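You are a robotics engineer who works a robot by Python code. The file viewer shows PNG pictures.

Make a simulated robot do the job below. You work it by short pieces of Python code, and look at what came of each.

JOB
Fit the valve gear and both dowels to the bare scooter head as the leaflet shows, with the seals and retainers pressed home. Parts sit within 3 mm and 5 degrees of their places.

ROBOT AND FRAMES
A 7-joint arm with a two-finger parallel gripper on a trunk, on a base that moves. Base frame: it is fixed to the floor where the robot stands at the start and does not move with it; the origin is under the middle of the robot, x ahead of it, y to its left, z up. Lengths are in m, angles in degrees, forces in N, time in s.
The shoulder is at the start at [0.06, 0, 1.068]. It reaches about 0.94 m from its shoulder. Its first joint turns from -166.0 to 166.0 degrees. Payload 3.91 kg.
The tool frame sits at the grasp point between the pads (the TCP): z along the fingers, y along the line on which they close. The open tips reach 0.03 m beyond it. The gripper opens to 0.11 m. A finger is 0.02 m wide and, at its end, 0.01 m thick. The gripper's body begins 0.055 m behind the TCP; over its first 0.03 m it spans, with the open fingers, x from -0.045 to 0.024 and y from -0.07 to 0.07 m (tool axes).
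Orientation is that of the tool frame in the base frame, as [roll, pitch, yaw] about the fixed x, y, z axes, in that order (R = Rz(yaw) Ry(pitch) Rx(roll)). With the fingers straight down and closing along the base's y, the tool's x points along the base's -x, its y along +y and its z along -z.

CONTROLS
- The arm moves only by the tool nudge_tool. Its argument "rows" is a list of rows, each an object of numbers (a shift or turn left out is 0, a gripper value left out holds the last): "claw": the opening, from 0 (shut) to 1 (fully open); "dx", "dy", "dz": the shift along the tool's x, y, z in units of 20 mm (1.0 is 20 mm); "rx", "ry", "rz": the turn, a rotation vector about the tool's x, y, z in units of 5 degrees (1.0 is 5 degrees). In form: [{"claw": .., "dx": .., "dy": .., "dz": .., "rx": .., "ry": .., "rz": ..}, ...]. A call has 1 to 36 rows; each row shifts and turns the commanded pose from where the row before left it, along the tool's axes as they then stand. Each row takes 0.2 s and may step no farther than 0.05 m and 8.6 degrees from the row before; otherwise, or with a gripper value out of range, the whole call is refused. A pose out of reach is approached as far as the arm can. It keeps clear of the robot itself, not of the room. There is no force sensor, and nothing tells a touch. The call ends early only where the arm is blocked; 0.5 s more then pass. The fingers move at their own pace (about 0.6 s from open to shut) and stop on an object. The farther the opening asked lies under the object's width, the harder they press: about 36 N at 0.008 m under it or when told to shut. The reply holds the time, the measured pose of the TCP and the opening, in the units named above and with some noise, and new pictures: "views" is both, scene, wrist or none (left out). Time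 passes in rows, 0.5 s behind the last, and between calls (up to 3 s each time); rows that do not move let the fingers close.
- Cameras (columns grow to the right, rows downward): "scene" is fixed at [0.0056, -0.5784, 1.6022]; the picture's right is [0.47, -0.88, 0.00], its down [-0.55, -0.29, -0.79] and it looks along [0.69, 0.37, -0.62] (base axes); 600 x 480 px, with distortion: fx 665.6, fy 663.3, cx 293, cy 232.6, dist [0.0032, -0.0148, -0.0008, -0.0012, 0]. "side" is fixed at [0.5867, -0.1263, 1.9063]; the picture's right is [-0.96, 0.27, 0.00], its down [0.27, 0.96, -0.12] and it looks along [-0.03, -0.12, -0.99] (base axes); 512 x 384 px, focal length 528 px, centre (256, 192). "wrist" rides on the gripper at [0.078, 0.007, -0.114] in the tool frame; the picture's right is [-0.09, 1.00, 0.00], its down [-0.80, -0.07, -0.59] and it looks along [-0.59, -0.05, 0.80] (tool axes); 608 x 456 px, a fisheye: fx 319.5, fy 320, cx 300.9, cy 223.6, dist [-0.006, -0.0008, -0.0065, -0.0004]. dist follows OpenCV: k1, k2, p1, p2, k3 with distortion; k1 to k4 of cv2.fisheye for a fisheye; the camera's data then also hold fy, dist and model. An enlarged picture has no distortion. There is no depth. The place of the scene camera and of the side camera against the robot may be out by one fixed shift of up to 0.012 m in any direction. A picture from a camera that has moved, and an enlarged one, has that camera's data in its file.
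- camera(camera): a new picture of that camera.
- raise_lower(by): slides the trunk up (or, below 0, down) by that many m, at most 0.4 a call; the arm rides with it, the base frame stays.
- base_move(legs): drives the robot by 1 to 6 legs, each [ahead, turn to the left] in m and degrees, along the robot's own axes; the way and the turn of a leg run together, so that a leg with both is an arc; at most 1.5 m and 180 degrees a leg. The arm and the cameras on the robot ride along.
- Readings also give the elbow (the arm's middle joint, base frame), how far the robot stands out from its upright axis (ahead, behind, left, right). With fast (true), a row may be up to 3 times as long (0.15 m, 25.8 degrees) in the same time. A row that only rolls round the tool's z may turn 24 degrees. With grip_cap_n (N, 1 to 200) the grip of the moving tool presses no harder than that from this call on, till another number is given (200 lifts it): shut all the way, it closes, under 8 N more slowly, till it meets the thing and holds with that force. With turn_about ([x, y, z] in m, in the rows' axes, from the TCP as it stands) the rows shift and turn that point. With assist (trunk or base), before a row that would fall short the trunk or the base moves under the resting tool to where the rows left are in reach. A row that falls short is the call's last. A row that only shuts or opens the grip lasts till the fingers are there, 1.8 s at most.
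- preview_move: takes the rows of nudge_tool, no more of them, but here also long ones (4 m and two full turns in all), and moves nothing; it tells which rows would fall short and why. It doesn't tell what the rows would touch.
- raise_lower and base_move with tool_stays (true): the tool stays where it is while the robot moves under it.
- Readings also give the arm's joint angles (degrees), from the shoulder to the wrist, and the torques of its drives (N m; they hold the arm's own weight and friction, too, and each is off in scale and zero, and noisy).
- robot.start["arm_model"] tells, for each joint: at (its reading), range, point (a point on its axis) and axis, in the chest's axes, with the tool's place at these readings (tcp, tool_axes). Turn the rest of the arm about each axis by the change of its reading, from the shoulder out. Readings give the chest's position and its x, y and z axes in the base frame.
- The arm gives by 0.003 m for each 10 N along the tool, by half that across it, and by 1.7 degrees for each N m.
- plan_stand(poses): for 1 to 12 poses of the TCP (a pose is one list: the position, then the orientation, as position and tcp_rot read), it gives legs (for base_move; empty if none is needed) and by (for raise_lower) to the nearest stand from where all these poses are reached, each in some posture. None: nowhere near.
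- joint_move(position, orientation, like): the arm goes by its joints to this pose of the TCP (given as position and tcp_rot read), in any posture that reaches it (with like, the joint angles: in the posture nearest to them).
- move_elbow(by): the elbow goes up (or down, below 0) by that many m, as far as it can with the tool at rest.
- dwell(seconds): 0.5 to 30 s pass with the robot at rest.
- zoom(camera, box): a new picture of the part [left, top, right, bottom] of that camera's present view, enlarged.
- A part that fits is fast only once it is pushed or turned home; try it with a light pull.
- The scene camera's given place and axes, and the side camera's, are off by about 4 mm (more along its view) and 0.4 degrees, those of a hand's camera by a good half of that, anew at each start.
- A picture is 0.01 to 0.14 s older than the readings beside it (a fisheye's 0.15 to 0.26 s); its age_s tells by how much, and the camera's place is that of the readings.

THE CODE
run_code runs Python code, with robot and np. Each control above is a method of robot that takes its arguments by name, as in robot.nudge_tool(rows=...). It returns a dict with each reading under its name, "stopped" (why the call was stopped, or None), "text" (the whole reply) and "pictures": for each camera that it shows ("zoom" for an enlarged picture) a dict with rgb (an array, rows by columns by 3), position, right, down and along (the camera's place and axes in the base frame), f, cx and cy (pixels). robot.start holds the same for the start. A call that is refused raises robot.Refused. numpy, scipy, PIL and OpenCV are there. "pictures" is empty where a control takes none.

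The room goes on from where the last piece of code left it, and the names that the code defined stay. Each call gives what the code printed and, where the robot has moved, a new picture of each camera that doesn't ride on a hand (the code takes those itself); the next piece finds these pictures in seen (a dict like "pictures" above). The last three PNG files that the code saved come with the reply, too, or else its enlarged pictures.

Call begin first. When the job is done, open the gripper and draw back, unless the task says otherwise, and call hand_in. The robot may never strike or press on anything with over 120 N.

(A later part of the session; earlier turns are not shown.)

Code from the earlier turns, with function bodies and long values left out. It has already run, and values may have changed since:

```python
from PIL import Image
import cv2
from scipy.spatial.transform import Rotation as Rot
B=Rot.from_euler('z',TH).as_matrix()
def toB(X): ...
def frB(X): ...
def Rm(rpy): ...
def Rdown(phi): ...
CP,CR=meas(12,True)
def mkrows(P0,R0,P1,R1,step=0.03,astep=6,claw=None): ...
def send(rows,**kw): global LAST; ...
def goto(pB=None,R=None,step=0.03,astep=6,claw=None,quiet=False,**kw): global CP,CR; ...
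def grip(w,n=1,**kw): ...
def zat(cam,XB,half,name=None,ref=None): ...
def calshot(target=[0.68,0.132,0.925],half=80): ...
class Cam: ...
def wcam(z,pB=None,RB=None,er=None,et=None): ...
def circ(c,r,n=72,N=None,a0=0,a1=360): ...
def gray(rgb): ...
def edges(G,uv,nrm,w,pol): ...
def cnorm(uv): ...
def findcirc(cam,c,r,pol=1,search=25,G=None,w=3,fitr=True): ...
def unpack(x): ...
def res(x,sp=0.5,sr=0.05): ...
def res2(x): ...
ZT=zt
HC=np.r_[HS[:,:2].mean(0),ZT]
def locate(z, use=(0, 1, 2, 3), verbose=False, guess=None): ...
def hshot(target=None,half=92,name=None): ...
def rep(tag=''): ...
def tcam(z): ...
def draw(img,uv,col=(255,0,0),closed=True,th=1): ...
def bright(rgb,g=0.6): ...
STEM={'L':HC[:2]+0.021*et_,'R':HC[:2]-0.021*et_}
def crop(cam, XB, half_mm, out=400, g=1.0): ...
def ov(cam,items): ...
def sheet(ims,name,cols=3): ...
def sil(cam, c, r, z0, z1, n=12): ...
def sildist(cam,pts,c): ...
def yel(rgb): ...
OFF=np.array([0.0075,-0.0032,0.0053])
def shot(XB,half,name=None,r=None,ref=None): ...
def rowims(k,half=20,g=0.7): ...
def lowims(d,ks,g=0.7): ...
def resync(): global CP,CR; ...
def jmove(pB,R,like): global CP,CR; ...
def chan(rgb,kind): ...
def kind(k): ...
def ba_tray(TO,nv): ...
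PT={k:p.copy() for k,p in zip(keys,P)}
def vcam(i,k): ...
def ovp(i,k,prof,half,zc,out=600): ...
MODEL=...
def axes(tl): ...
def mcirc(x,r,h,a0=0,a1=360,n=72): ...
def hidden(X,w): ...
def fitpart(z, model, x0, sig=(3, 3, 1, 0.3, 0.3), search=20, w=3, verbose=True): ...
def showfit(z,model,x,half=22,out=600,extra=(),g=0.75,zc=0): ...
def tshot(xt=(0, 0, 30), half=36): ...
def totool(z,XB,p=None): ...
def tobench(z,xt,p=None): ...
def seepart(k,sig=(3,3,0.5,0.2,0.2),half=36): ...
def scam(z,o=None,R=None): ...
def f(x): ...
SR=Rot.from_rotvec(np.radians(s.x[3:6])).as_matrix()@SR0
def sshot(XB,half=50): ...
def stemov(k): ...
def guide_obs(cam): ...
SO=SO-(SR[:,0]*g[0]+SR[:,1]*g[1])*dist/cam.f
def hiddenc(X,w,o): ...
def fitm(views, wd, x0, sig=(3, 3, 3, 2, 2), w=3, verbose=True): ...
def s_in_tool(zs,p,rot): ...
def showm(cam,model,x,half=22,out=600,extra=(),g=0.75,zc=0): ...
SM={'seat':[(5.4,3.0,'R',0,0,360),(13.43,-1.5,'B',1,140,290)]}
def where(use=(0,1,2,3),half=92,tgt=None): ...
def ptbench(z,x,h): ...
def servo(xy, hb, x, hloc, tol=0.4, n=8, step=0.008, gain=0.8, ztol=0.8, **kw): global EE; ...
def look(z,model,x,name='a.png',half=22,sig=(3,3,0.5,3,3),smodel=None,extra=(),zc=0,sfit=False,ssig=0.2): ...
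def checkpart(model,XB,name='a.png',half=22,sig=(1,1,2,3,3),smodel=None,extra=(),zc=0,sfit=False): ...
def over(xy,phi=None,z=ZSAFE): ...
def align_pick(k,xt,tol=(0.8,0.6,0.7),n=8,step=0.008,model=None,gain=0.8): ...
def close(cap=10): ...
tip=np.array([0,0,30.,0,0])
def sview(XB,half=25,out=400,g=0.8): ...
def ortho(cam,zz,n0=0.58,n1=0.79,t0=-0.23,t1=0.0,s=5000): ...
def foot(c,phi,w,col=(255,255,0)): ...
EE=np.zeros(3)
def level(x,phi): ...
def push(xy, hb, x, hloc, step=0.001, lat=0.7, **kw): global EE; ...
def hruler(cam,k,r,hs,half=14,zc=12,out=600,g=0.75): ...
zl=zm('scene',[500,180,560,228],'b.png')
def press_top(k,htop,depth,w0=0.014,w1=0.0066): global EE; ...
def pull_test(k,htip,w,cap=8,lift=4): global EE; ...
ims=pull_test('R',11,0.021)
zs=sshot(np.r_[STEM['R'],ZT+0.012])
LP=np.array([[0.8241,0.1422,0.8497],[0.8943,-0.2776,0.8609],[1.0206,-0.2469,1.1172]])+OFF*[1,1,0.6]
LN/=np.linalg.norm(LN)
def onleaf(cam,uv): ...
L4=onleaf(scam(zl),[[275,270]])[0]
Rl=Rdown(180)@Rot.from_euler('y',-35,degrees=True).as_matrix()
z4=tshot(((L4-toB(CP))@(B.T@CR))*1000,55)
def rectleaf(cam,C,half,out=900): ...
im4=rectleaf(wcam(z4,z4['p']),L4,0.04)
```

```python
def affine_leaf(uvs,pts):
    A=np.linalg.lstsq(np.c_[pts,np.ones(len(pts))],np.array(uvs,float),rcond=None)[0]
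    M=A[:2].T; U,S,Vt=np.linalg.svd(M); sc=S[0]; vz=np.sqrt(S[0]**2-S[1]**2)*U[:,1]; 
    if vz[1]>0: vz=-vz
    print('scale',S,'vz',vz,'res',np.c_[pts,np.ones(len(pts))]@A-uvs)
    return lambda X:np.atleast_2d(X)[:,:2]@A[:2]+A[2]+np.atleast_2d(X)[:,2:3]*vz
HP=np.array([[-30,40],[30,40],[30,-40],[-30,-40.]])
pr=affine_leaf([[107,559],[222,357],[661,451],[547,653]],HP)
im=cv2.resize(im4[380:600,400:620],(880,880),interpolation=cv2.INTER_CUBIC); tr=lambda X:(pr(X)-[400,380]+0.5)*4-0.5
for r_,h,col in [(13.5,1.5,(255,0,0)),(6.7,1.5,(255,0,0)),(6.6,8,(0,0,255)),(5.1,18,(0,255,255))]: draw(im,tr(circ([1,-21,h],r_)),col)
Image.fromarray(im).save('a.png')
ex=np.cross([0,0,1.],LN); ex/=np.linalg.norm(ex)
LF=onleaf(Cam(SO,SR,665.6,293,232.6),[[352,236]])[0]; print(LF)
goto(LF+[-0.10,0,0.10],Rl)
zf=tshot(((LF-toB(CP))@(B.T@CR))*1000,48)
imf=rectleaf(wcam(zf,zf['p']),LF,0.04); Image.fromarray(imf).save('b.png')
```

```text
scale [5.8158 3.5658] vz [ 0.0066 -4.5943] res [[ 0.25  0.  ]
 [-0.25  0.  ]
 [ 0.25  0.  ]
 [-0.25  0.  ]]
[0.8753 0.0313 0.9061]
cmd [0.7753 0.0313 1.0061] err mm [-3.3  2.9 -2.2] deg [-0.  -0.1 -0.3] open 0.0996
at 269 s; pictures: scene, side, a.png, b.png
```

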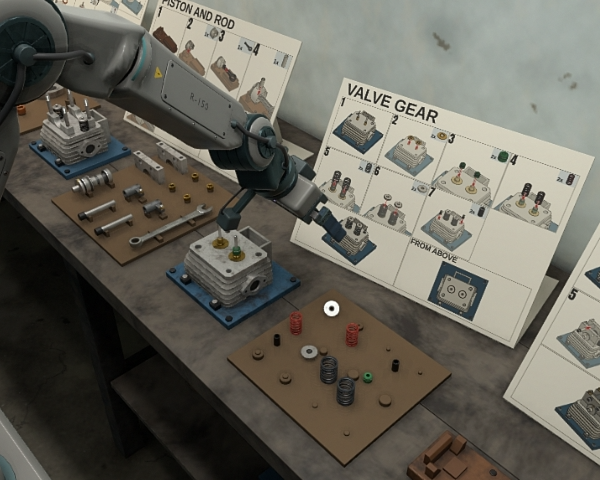

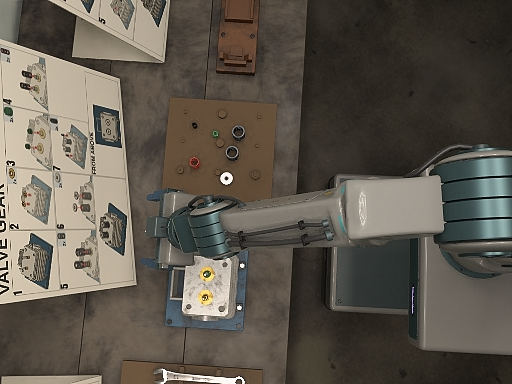

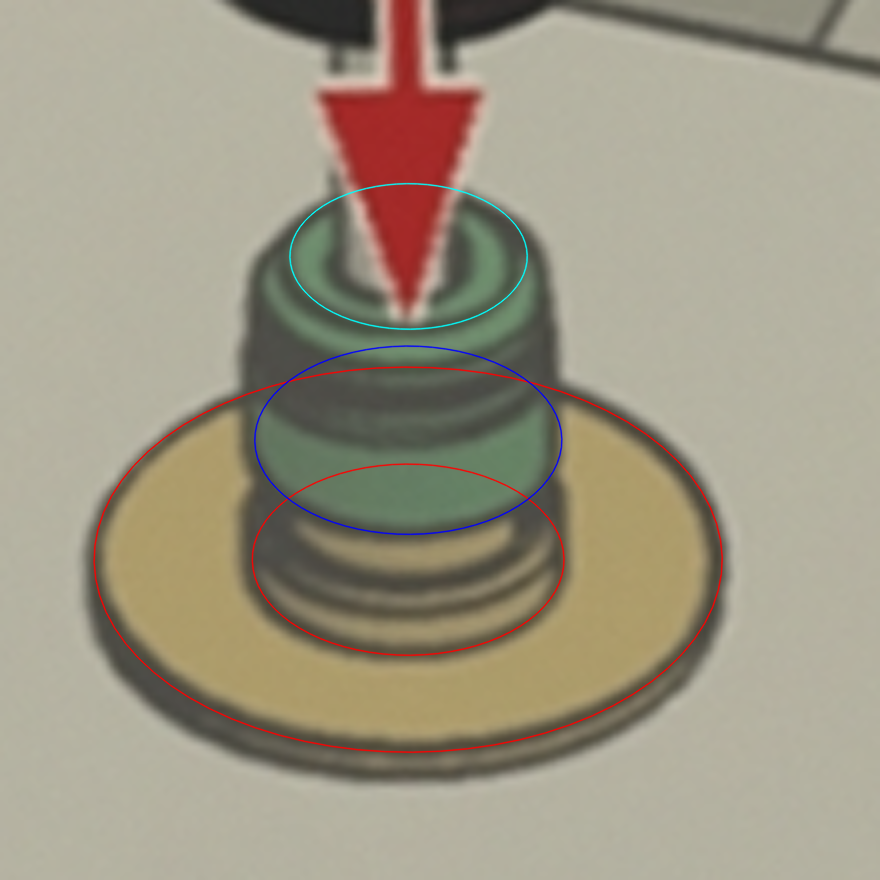

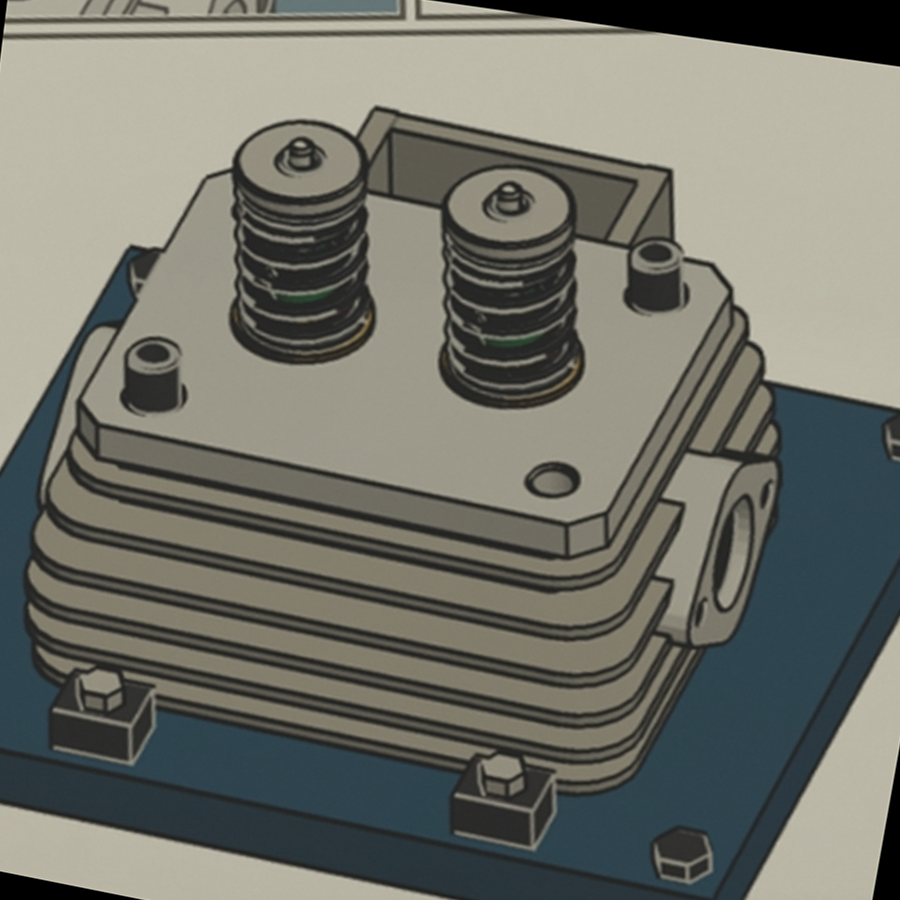

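```python
AM=robot.start['arm_model']
def fk(J):
    R=np.eye(3); t=np.zeros(3); ax=[];pt=[]
    for j in range(7):
        a=R@np.array(AM['axis'][j]); p=R@np.array(AM['point'][j])+t; ax.append(a); pt.append(p)
        Rj=Rot.from_rotvec(a/np.linalg.norm(a)*np.radians(J[j]-AM['at'][j])).as_matrix(); R=Rj@R; t=Rj@(t-p)+p
    return np.array(ax),np.array(pt),R@np.array(AM['tcp'])+t,R@np.array(AM['tool_axes']).T
def force(J,dT):
    ax,pt,tcp,Rt_=fk(J); P=tcp+Rt_[:,2]*0.027; Jv=np.cross(ax,P-pt); W=1/np.array([.5,.4,.4,.25,.12,.12,.1])
    return -np.linalg.lstsq(Jv*W[:,None],dT*W,rcond=None)[0]   # force on the hand, chest axes
def tq(n=4):
    rs=[robot.dwell(seconds=0.5) for i in range(n)]; return np.array(rs[-1]['joint angles']),np.mean([r['joint torques'] for r in rs],0)
goto([0.72,0.06,1.06],Rdown(180),astep=8); goto(np.r_[STEM['R'],1.03],Rdown(70),astep=8)
grip(0.014)
z=where(); print((z['p']-toB(CP))*1000, z['n'])
```

```text
cmd [0.72 0.06 1.06] err mm [-2.8  1.2 -0.7] deg [-0.1 -0.   0.2] open 0.0996
cmd [0.6885 0.1071 1.03  ] err mm [-0.3  1.8 -1.2] deg [ 0.22  0.02 -0.3 ] open 0.0996
[-0.823   1.2299 -1.0154] 3
at 280 s; pictures: scene, side, 734_zoom.png
```

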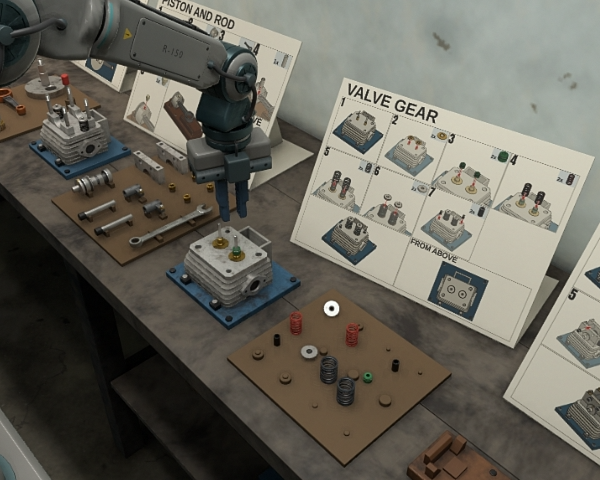

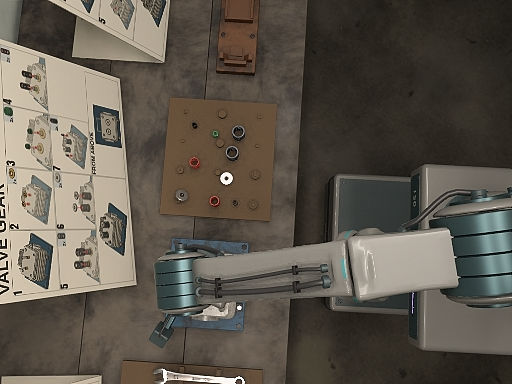

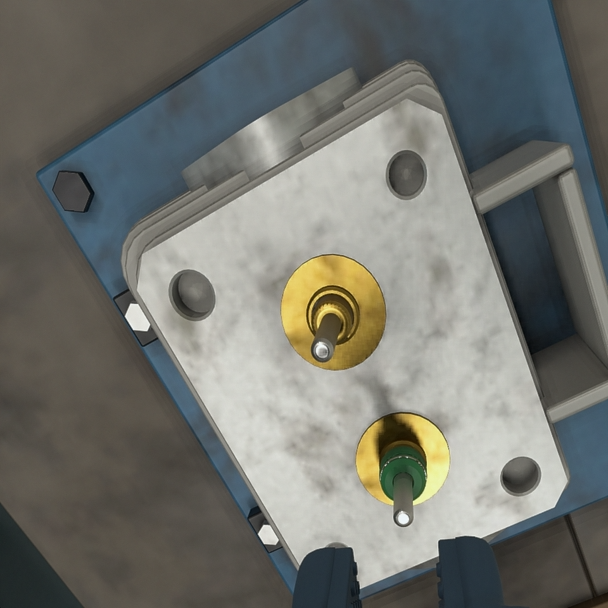

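```python
def press_top(k,htop,depth,w0=0.014,w1=0.0066,dh=3.0):
    global EE
    grip(w0)
    z,off=servo(STEM[k],max(htop+8,47),tip,0,n=2,tol=0.8,ztol=1.5,step=0.01)
    z,off=servo(STEM[k],htop+3.5,tip,0,n=5,tol=0.6,ztol=1.2,step=0.006)
    if w1!=w0: grip(w1)
    J0,T0=tq()
    for hb in np.arange(htop-1,htop-depth-0.1,-dh):
        z,off=push(STEM[k],hb,tip,0,step=0.001,lat=0.9); J,T1=tq(2); F=force(J,T1-T0); print('      F',np.round(F,1))
        if F[2]>65: break
    im=sview(np.r_[STEM[k],ZT+htop/1000],20,600).rgb
    goto(toB(CP)+[0,0,(htop-hb+2.5)/1000],step=0.003,quiet=True)
    return im
EE=z['p']-toB(CP)
im=press_top('R',18,19)
zs=sshot(np.r_[STEM['R'],ZT+0.012])
sheet([im,hruler(scam(zs),'R',[6.7,6.6,5.1],[1.5,8,18])],'a.png',2)
```

```text
h 46.0 off [ 0.78  0.74 -1.04] e [ 0.12  1.72 -1.86] holes 3 T [-19.45  -7.81]
  h 47.3 off [-0.12 -0.12  0.27] e [-0.02  1.26 -1.22] holes 3 T [-18.81  -7.8 ]
  h 22.4 off [-0.58  1.63  0.94] e [-0.59  2.63 -0.04] holes 3 T [-19.43  -7.61]
  h 21.4 off [ 0.39 -0.43 -0.15] e [-0.08  1.68 -0.18] holes 3 T [-19.49  -7.47]
  aim 17.0 h 17.6 off [-1.04 -0.6   0.58] e [-1.12  0.91  0.47] holes 3 T [-17.87  -6.42   0.08] open 0.006
      F [ 1.4 -0.4  3.1]
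  aim 14.0 h 17.5 off [-0.88 -0.52  3.54] e [-1.88  0.3   3.43] holes 3 T [-14.51  -5.79  -0.5 ] open 0.0059
      F [-2.9 -2.9  9.5]
  aim 11.0 h 17.5 off [-0.53 -0.4   6.51] e [-2.22 -0.13  6.4 ] holes 2 T [-10.84  -5.03  -1.51] open 0.0059
      F [-5.5 -2.1 17.8]
  aim 8.0 h 17.5 off [-0.47 -0.36  9.48] e [-2.47 -0.49  9.37] holes 2 T [-8.7  -3.33 -1.33] open 0.0059
      F [-4.2 -3.3 21.9]
  aim 5.0 h 17.4 off [-0.48 -0.37 12.38] e [-2.71 -0.81 12.27] holes 2 T [-4.01 -1.43 -1.45] open 0.0059
      F [-5.  -3.3 30.7]
  aim 2.0 h 16.6 off [-0.41 -0.33 14.65] e [-2.85 -1.06 14.54] holes 1 T [-2.3  -0.91 -1.99] open 0.0059
      F [-7.2 -4.7 35.1]
NO HOLES
  aim -1.0 h 8.3 off [0.97 0.1  9.29] e [-1.6  -0.86  9.19] holes 0 T [ 0.89  0.74 -2.21] open 0.0059
      F [-7.6 -4.8 41.8]
at 309 s; pictures: scene, side, a.png
```

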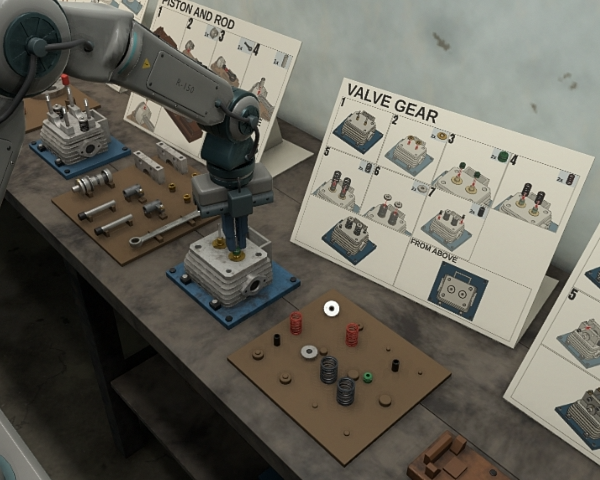

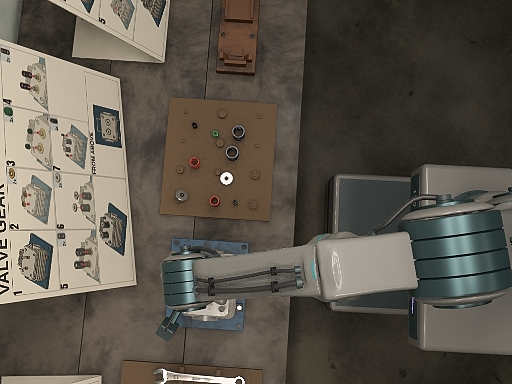

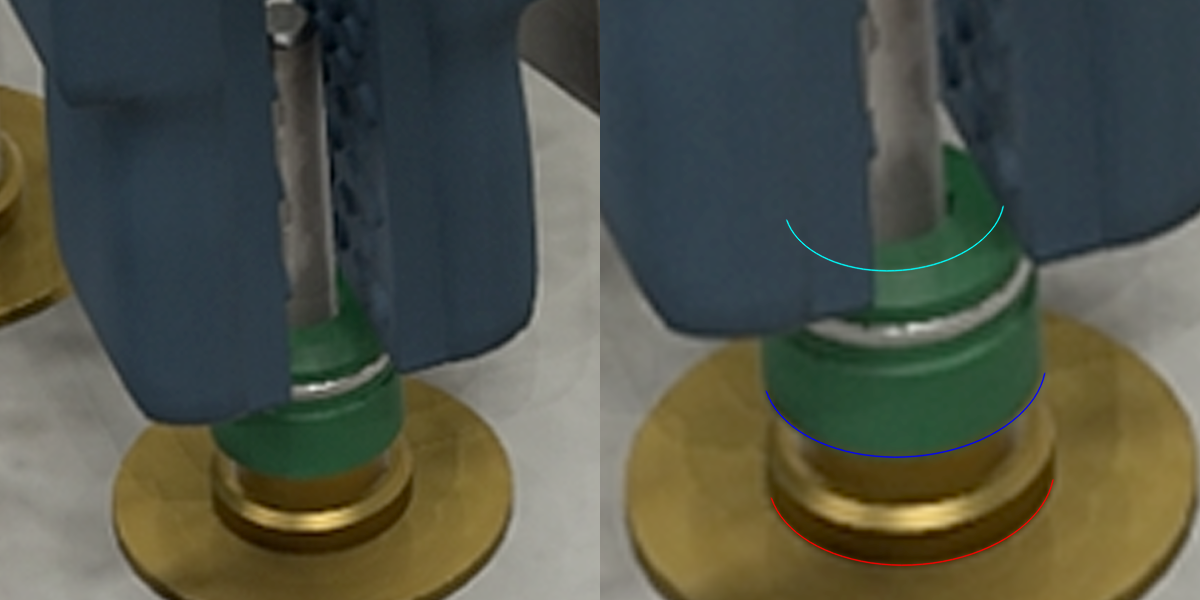

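```python
def where(use=(0,1,2,3),half=92,tgt=None):
    tgt=np.r_[HC[0],0.152,ZT] if tgt is None else tgt
    z=tshot(((tgt-toB(np.array(LAST['position'])))@(B.T@CR))*1000,half); p,n=locate(z,use,guess=toB(z['pos']))
    if p is None: print('NO HOLES'); p=toB(z['pos'])
    z['p']=p; z['n']=n; return z
EE=np.array([-0.0003,0.0015,0.])
def pull_test(k,htip,w,cap=8,steps=(1.2,1.2,1.2,1.2),fmax=6):
    global EE
    grip(w); z,off=servo(STEM[k],htip,tip,0,n=8,tol=0.45,step=0.004)
    J0,T0=tq(); close(cap); J,T1=tq(); print('F',np.round(force(J,T1-T0),1))
    XB=np.r_[STEM[k],ZT+htip/1000]; ims=[sview(XB,20).rgb]; up=0
    for d in steps:
        goto(toB(CP)+[0,0,d/1000],step=0.001,quiet=True); up+=d; z=where(); J,T1=tq(2); F=force(J,T1-T0)
        print(' tip h',round((ptbench(z,tip,0)[2]-ZT)*1000,2),'cmd +',round(up,1),'F',np.round(F,1),z['open']); ims.append(sview(XB,20).rgb)
        if -F[2]>fmax: break
    return ims
ims=pull_test('R',11,0.021)
sheet(ims,'a.png')
```

```text
h 8.9 off [-0.52  1.32 -2.14] e [-0.76  2.52 -2.14] holes 2 T [-19.85  -7.34]
  h 10.1 off [-0.33  0.06 -0.92] e [-0.94  2.08 -2.63] holes 2 T [-19.14  -7.32]
  h 10.9 off [-0.26  0.17 -0.06] e [-1.01  1.83 -2.17] holes 2 T [-19.29  -7.31]
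closed 0.0127 None
F [-0.  -0.3  0.2]
 tip h 10.79 cmd + 1.2 F [2.3 1.5 0.7] 0.0126
 tip h 13.01 cmd + 2.4 F [ 2.8  0.5 -0.9] 0.0126
 tip h 15.38 cmd + 3.6 F [0.1 0.  0.1] 0.0126
 tip h 16.29 cmd + 4.8 F [ 0.1  0.  -0. ] 0.0126
at 326 s; pictures: scene, side, a.png
```

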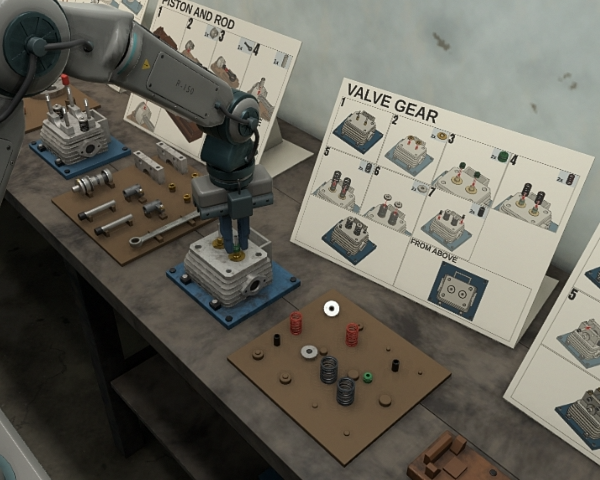

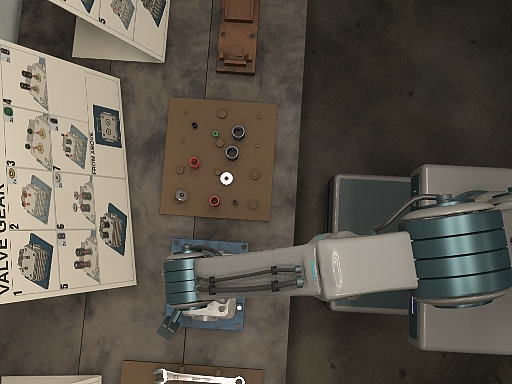

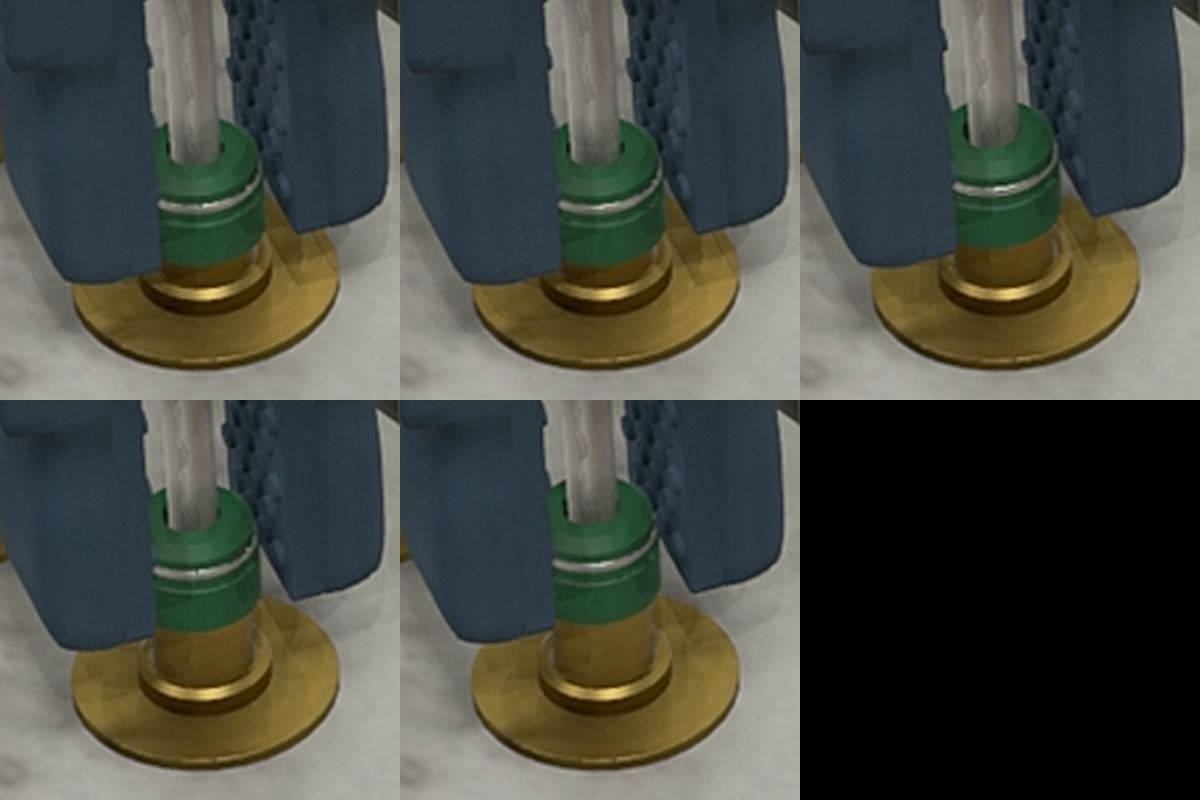

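```python
z,off=servo(STEM['R'],11.5,tip,0,n=1,step=0.001)
grip(0.021)
goto(toB(CP)+[0,0,0.011],step=0.004,quiet=True)
def press_here(k,htop,depth,w1=0.0066,dh=4.0,fmax=70):
    global EE
    z,off=servo(STEM[k],htop+3.5,tip,0,n=6,tol=0.5,ztol=1.2,step=0.006)
    grip(w1); J0,T0=tq(2); base=toB(CP).copy(); h0=htop+3.5+off[2]
    for d in np.arange(dh,depth+0.1,dh):
        goto(base-[0,0,(h0-htop+d)/1000],step=0.0015,quiet=True); z=where(); J,T1=tq(2); F=force(J,T1-T0)
        print('  over',d,'tip',np.round((ptbench(z,tip,0)-np.r_[STEM[k],ZT])*1000,2),'holes',z['n'],'F',np.round(F,1),z['open'],LAST['stopped'])
        if F[2]>fmax: break
    goto(base,step=0.003,quiet=True)
    z=where(); print('  back',np.round((ptbench(z,tip,0)-np.r_[STEM[k],ZT])*1000,2)); EE=z['p']-toB(CP)
press_here('R',17.5,16)
ims=pull_test('R',11,0.021,cap=2,steps=(1.2,1.2,1.2))
sheet(ims,'a.png',4)
```

```text
h 12.4 off [-0.57  0.36  0.91] e [-1.38  1.83 -0.82] holes 3 T [-18.24  -6.11]
  h 20.7 off [ 0.05  0.96 -0.33] e [-1.06  2.42 -0.99] holes 3 T [-19.29  -7.36]
  h 20.6 off [-1.35 -0.44 -0.41] e [-2.2  1.5 -1.2] holes 3 T [-19.21  -7.45]
  h 20.6 off [ 0.08  0.56 -0.42] e [-1.68  1.76 -1.37] holes 3 T [-19.61  -7.28]
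  h 20.6 off [ 0.08  0.55 -0.4 ] e [-1.27  1.96 -1.5 ] holes 3 T [-19.3   -7.46]
  h 20.2 off [-0.62  0.03 -0.78] e [-1.64  1.6  -1.98] holes 3 T [-19.02  -7.52]
  h 21.1 off [-0.54  0.19  0.13] e [-1.85  1.47 -1.45] holes 3 T [-19.16  -7.27]
  over 4.0 tip [ 0.61  1.32 17.59] holes 3 F [-1.1 -0.5  8.8] 0.0071 None
  over 8.0 tip [ 0.37  1.3  17.44] holes 3 F [-0.4  0.5 17.5] 0.0071 None
  over 12.0 tip [ 0.46  1.31 17.43] holes 3 F [-1.1  0.5 23.7] 0.0071 None
  over 16.0 tip [ 0.57  1.28 17.38] holes 3 F [-3.8  1.6 34.7] 0.0071 None
  back [ 0.47  0.16 22.71]
  h 10.3 off [-0.14 -0.17 -0.65] e [-0.8   1.02 -0.55] holes 2 T [-19.73  -7.62]
closed 0.0125 None
F [1.3 0.3 0.1]
 tip h 10.08 cmd + 1.2 F [-0.5 -0.3 -2.6] 0.0125
 tip h 10.1 cmd + 2.4 F [ 1.6 -2.2 -5.4] 0.0125
 tip h 13.12 cmd + 3.6 F [ 1.4 -1.6  0.4] 0.0125
at 363 s; pictures: scene, side, a.png
```

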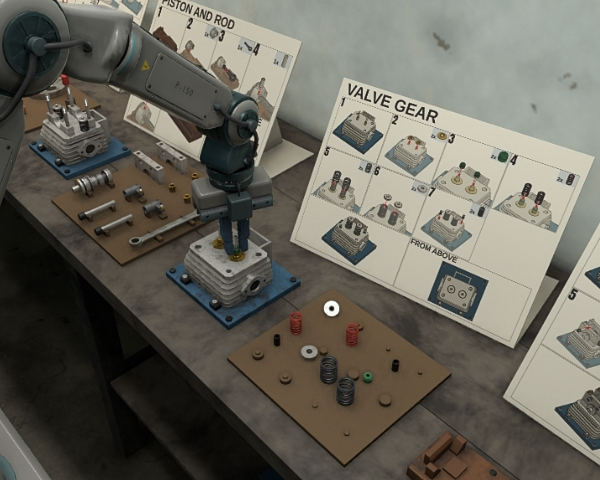

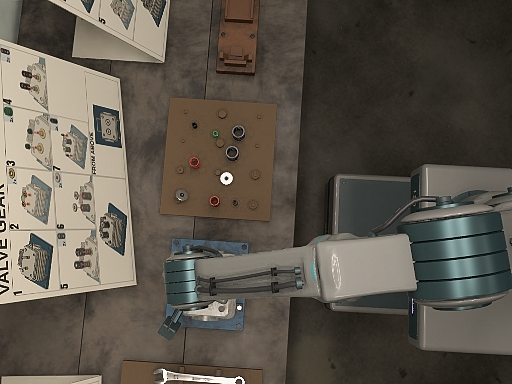

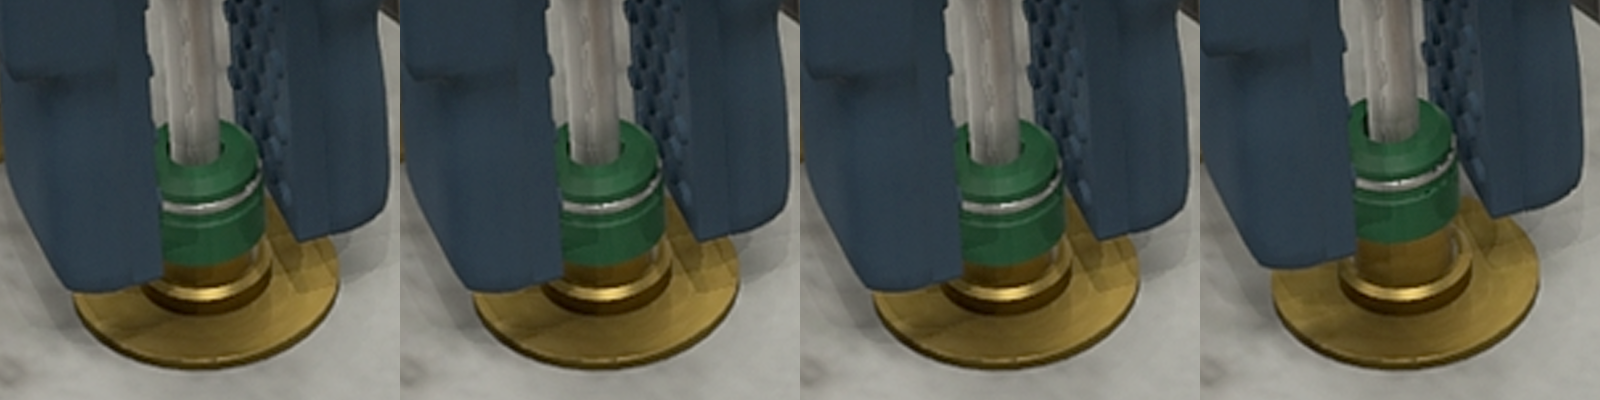

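```python
grip(0.021); robot.dwell(seconds=1)
ims=pull_test('R',11,0.021,cap=2,steps=(1.2,1.2),fmax=2.2)
sheet(ims,'a.png',3)
```

```text
h 9.6 off [-0.56  0.5  -1.38] e [-1.2   1.32 -1.82] holes 2 T [-19.63  -7.29]
  h 11.0 off [-0.51  0.66 -0.05] e [-1.47  1.71 -1.51] holes 3 T [-19.38  -7.33]
  h 10.9 off [-0.53  0.63 -0.11] e [-1.7   2.   -1.32] holes 3 T [-19.32  -7.38]
  h 10.7 off [ 0.27  0.03 -0.3 ] e [-1.09  1.63 -1.36] holes 2 T [-19.44  -7.26]
closed 0.0126 None
F [-0.6  0.1 -0.1]
 tip h 11.44 cmd + 1.2 F [-0.3  0.  -0.1] 0.0126
 tip h 12.36 cmd + 2.4 F [-0.3 -0.1  0.1] 0.0126
at 378 s; pictures: scene, side, a.png
```

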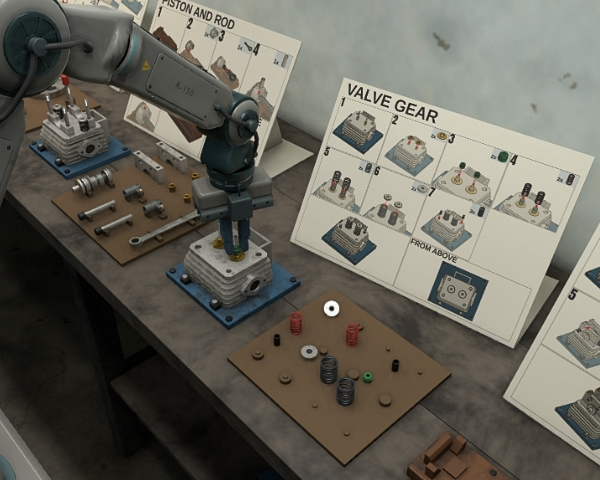

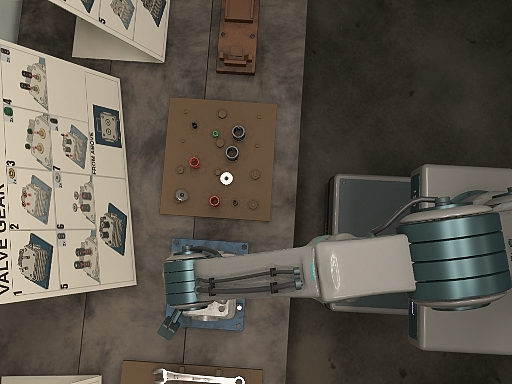

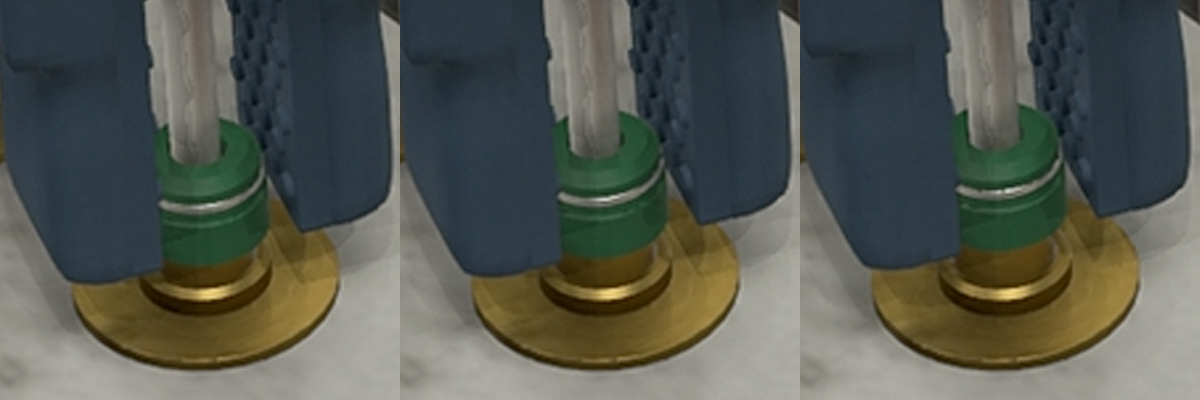

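```python
grip(0.021)
goto(toB(CP)+[0,0,0.010],step=0.004,quiet=True)
press_here('R',17.5,14,dh=3.5)
ims=pull_test('R',11,0.021,cap=2,steps=(1.1,1.1),fmax=1.5)
grip(0.021); ims.append(sview(np.r_[STEM['R'],ZT+0.011],20).rgb)
sheet(ims,'a.png',4)
```

```text
h 19.1 off [-1.36  0.99 -1.86] e [-2.24  2.29 -2.95] holes 3 T [-19.38  -7.48]
  h 20.5 off [-0.09  0.19 -0.49] e [-1.88  2.02 -2.84] holes 3 T [-19.22  -7.25]
  over 3.5 tip [ 0.23  0.24 17.56] holes 3 F [-2.5 -0.3  4.6] 0.0055 None
  over 7.0 tip [ 0.33  0.22 17.51] holes 3 F [-3.   0.8 11. ] 0.0055 None
  over 10.5 tip [ 0.47  0.19 17.48] holes 3 F [-3.9  1.  19.5] 0.0055 None
  over 14.0 tip [ 0.57  0.31 17.44] holes 3 F [-4.5  0.6 26. ] 0.0059 None
  back [ 0.46  0.19 21.36]
  h 11.0 off [ 1.53 -0.24 -0.03] e [ 0.49  1.46 -1.63] holes 2 T [-19.78  -7.24]
  h 11.0 off [-0.6   0.51  0.04] e [-0.21  1.68 -1.27] holes 3 T [-18.78  -7.41]
  h 10.8 off [ 0.25  1.38 -0.16] e [ 0.08  2.73 -1.17] holes 2 T [-19.64  -7.24]
  h 10.8 off [ 0.32 -0.04 -0.21] e [ 0.39  2.14 -1.15] holes 2 T [-19.35  -7.39]
closed 0.0128 None
F [-0.6 -0.   0.3]
 tip h 10.76 cmd + 1.1 F [ 1.6  1.5 -1.8] 0.0129
at 409 s; pictures: scene, side, a.png
```

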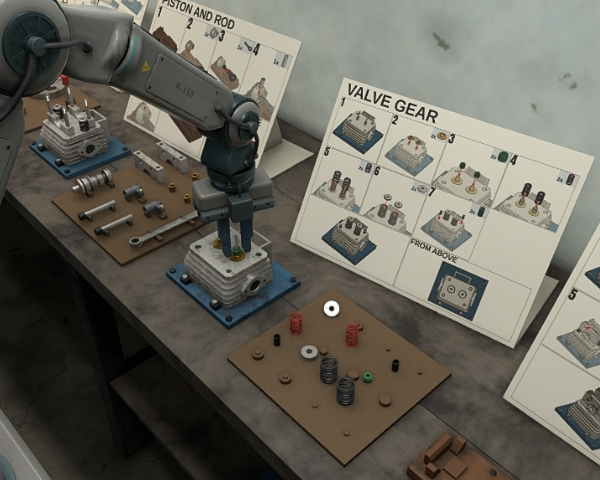

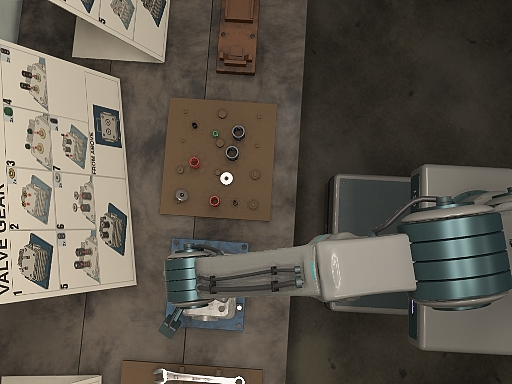

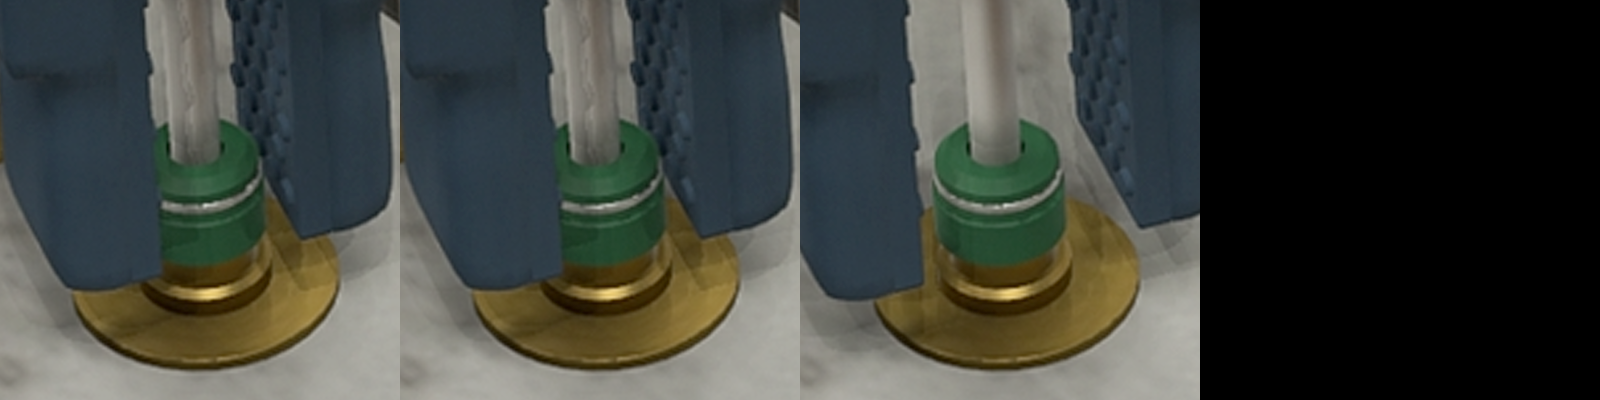

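```python
CP=CP+frB([-0.0008,0.0016,-0.0012]); EE=np.zeros(3)
goto(toB(CP)+[0,0,0.04],step=0.01,quiet=True)
k='sealB'
MODEL['seal0']=[(2.77,0,'G',1,0,360),(5.1,0,'G',-1,0,360)]
over(PT[k][:2],113); goto(np.r_[PT[k][:2],PT[k][2]+0.040])
def seepart(k,sig=(3,3,0.1,0.2,0.2),half=36,model=None):
    xt=((PT[k][:3]-toB(CP))@(B.T@CR))*1000; z=tshot(xt,half); z['p']=toB(0.7*z['pos']+0.3*z['CP']); x0=np.r_[totool(z,PT[k]),0,0]
    x,q=fitpart(z,model or MODEL[kind(k)],x0,sig,search=30); print(' expected',np.round(x0,2)); return z,x
def align_pick(k,xt,tol=(0.8,0.6,0.7),n=8,step=0.008,model=None,gain=0.7,e=None):
    xt=np.array(xt,float); RB=B.T@CR; tgt=PT[k][:3]-RB@xt/1000; e=np.zeros(3) if e is None else e; model=model or MODEL[kind(k)]
    for i in range(n):
        goto(tgt-gain*e,quiet=True,step=step)
        z=tshot(xt); z['p']=toB(0.7*z['pos']+0.3*z['CP']); x0=np.r_[totool(z,PT[k]),0,0]; x,q=fitpart(z,model,x0,(3,3,0.06,0.2,0.2),search=30,verbose=False)
        true=PT[k][:3]-(B.T@z['rot'])@x[:3]/1000; e=true-toB(CP)
        print(i,'part in tool',np.round(x,2),q,'e',np.round(e*1000,2),'read',np.round(toB(z['pos']-CP)*1000,1))
        if np.all(np.abs(x[:3]-xt)<tol): break
    return z,x
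z,x=seepart(k,model=MODEL['seal0']); e=PT[k][:3]-(B.T@z['rot'])@x[:3]/1000-toB(CP)
z,x=align_pick(k,[0,0,22.2],model=MODEL['seal0'],e=e)
sheet([showfit(z,MODEL['seal0'],x,16,extra=[(6.6,-10)]).rgb],'a.png',1)
```

```text
cmd [ 0.6979 -0.1696  0.9075] err mm [-1.3  3.4 -3.1] deg [-0.08  0.18 -0.1 ] open 0.0208
fit [-2.31  0.08 38.06  0.03  0.1 ] [(1.0, -0.016), (0.62, -0.061)]
 expected [-2.32 -0.16 38.    0.    0.  ]
0 part in tool [ 0.03 -0.34 22.23  0.   -0.  ] [(1.0, -0.012), (0.72, -0.035)] e [-0.2   1.64 -1.33] read [ 0.4  0.4 -1.9]
at 416 s; pictures: scene, side, a.png
```

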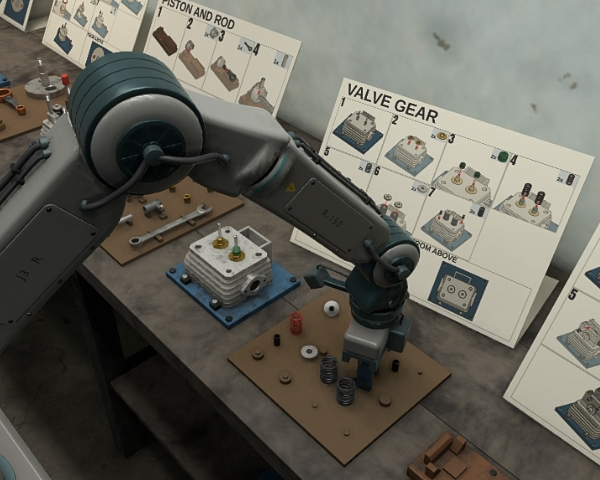

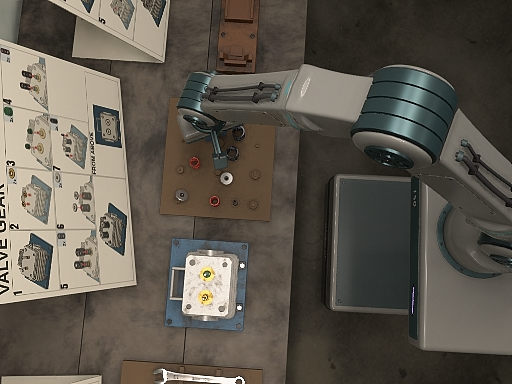

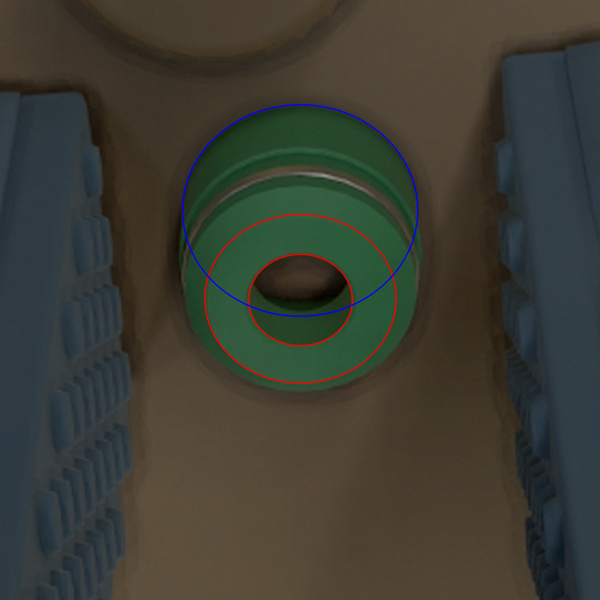

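```python
close(15)
goto(toB(CP)+[0,0,0.012],step=0.004,quiet=True)
zw=tshot(x); x,q=fitpart(zw,MODEL['seal0'],x,(3,3,0.05,1,1),search=15); print(zw['open']); XH=x.copy()
over(STEM['L'],70); EE=np.zeros(3)
z,off=servo(STEM['L'],50,XH,-10,n=1,step=0.015)
XH=look(z,MODEL['seal'],XH,half=13,smodel=SM['seal'],sfit=True,sig=(3,3,0.1,2,2),zc=6)
```

```text
closed 0.0127 None
fit [-0.51  0.54 22.23  3.98 -1.47] [(1.0, 0.004), (0.54, 0.003)]
0.0127
  h 48.9 off [ 1.13  0.63 -1.12] e [ 1.13  0.63 -1.12] holes 4 T [-19.06  -7.91]
fit [-0.67  0.52 22.28  4.43  0.91] [(0.71, -0.059), (0.82, -0.009), (1.0, -0.005)]
fit [ 0.36  0.44 20.72  3.47 -1.32] [(72, 0.83, 0.03), (72, 0.68, -0.01), (68, 1.0, -0.02), (72, 0.42, 0.12), (61, 0.59, -0.16)]
at 425 s; pictures: scene, side, a.png
```

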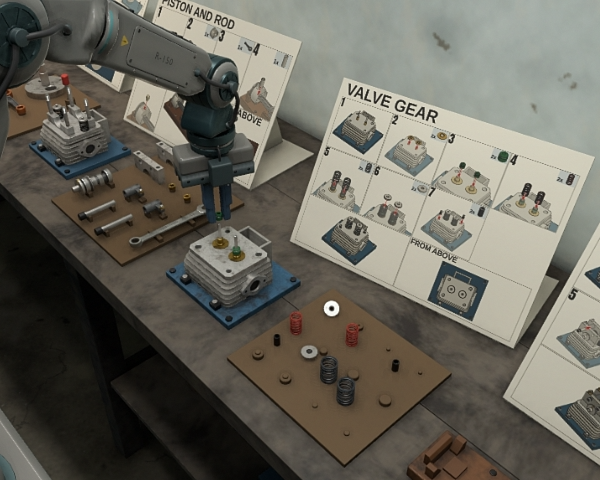

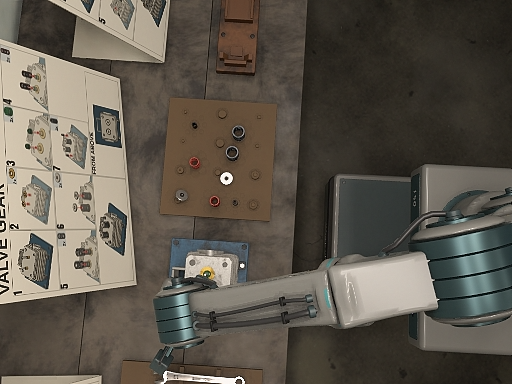

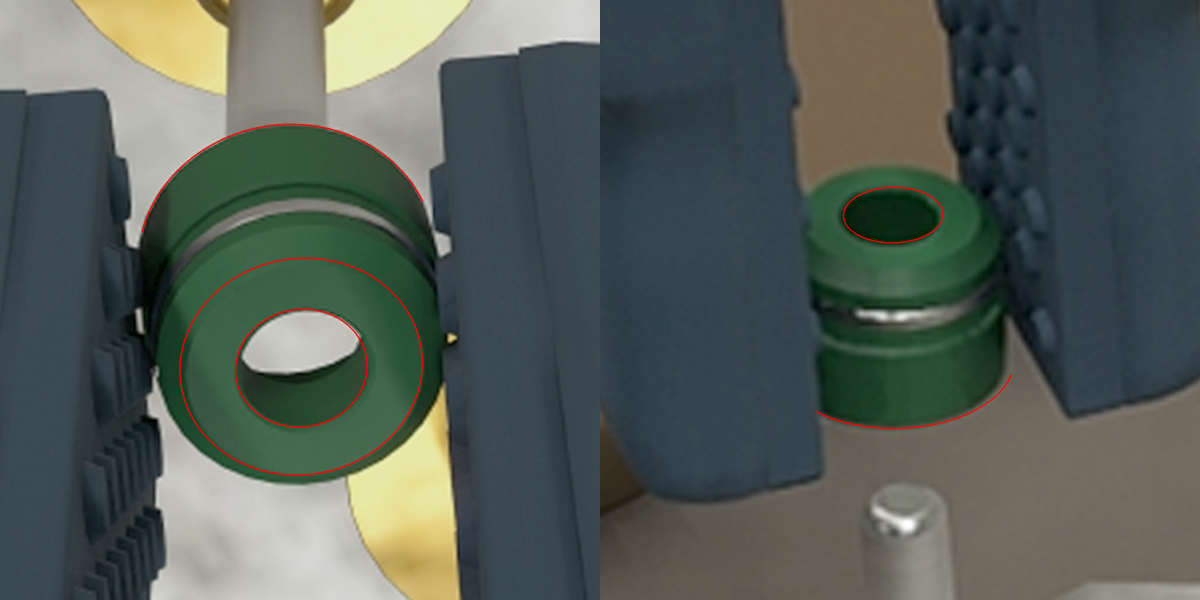

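```python
for k in PT: PT[k][2]+=0.0006
level(XH,70)
z,off=servo(STEM['L'],51,XH,-3,tol=0.8,ztol=1.5)
z,off=servo(STEM['L'],43.6,XH,-3,tol=0.5,ztol=1.0,n=5,step=0.003)
J0,T0=tq(2)
def pushF(*a,**kw):
    z,off=push(*a,**kw); F=force(z['J'],z['T']-T0); print('       F',np.round(F,1)); return z,off,F
for hb in (40.5,38,35):
    z,off,F=pushF(STEM['L'],hb,XH,-3)
    if off[2]>2: break
x=look(z,MODEL['seal'],XH,half=13,smodel=SM['seal'],sfit=True,sig=(3,3,0.05,2,2),zc=6)
```

```text
h 49.8 off [-1.53 -0.37 -1.16] e [-0.62  0.14 -2.05] holes 3 T [-19.18  -7.83]
  h 50.9 off [-0.16  0.31 -0.08] e [-0.66  0.41 -1.72] holes 3 T [-18.83  -7.86]
  h 45.0 off [0.82 0.56 1.38] e [0.29 0.89 0.  ] holes 3 T [-18.44  -7.88]
  h 43.2 off [ 0.18  0.22 -0.38] e [ 0.41  0.93 -0.38] holes 3 T [-18.39  -7.45]
  aim 40.5 h 39.9 off [ 0.09 -0.35 -0.56] e [ 0.38  0.3  -0.79] holes 3 T [-19.47  -7.35  -0.18] open 0.0127
       F [0.1 0.1 0.2]
  aim 38.0 h 37.5 off [ 0.27  0.17 -0.46] e [ 0.53  0.38 -0.69] holes 3 T [-19.04  -8.    -0.2 ] open 0.0127
       F [-0.5 -0.3  0.2]
  aim 35.0 h 35.2 off [-0.3   0.35  0.23] e [0.07 0.62 0.  ] holes 3 T [-18.88  -7.74  -0.18] open 0.0127
       F [-0.1 -1.1  0.7]
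fit [ 0.29  0.46 20.72  3.45 -1.31] [(0.67, 0.001), (0.67, -0.041), (1.0, -0.0)]
fit [ 0.63  0.64 20.04  4.53 -1.2 ] [(72, 0.72, 0.07), (72, 0.64, -0.08), (68, 1.0, -0.02), (72, 0.33, 0.22), (62, 1.0, -0.05)]
at 438 s; pictures: scene, side, a.png
```

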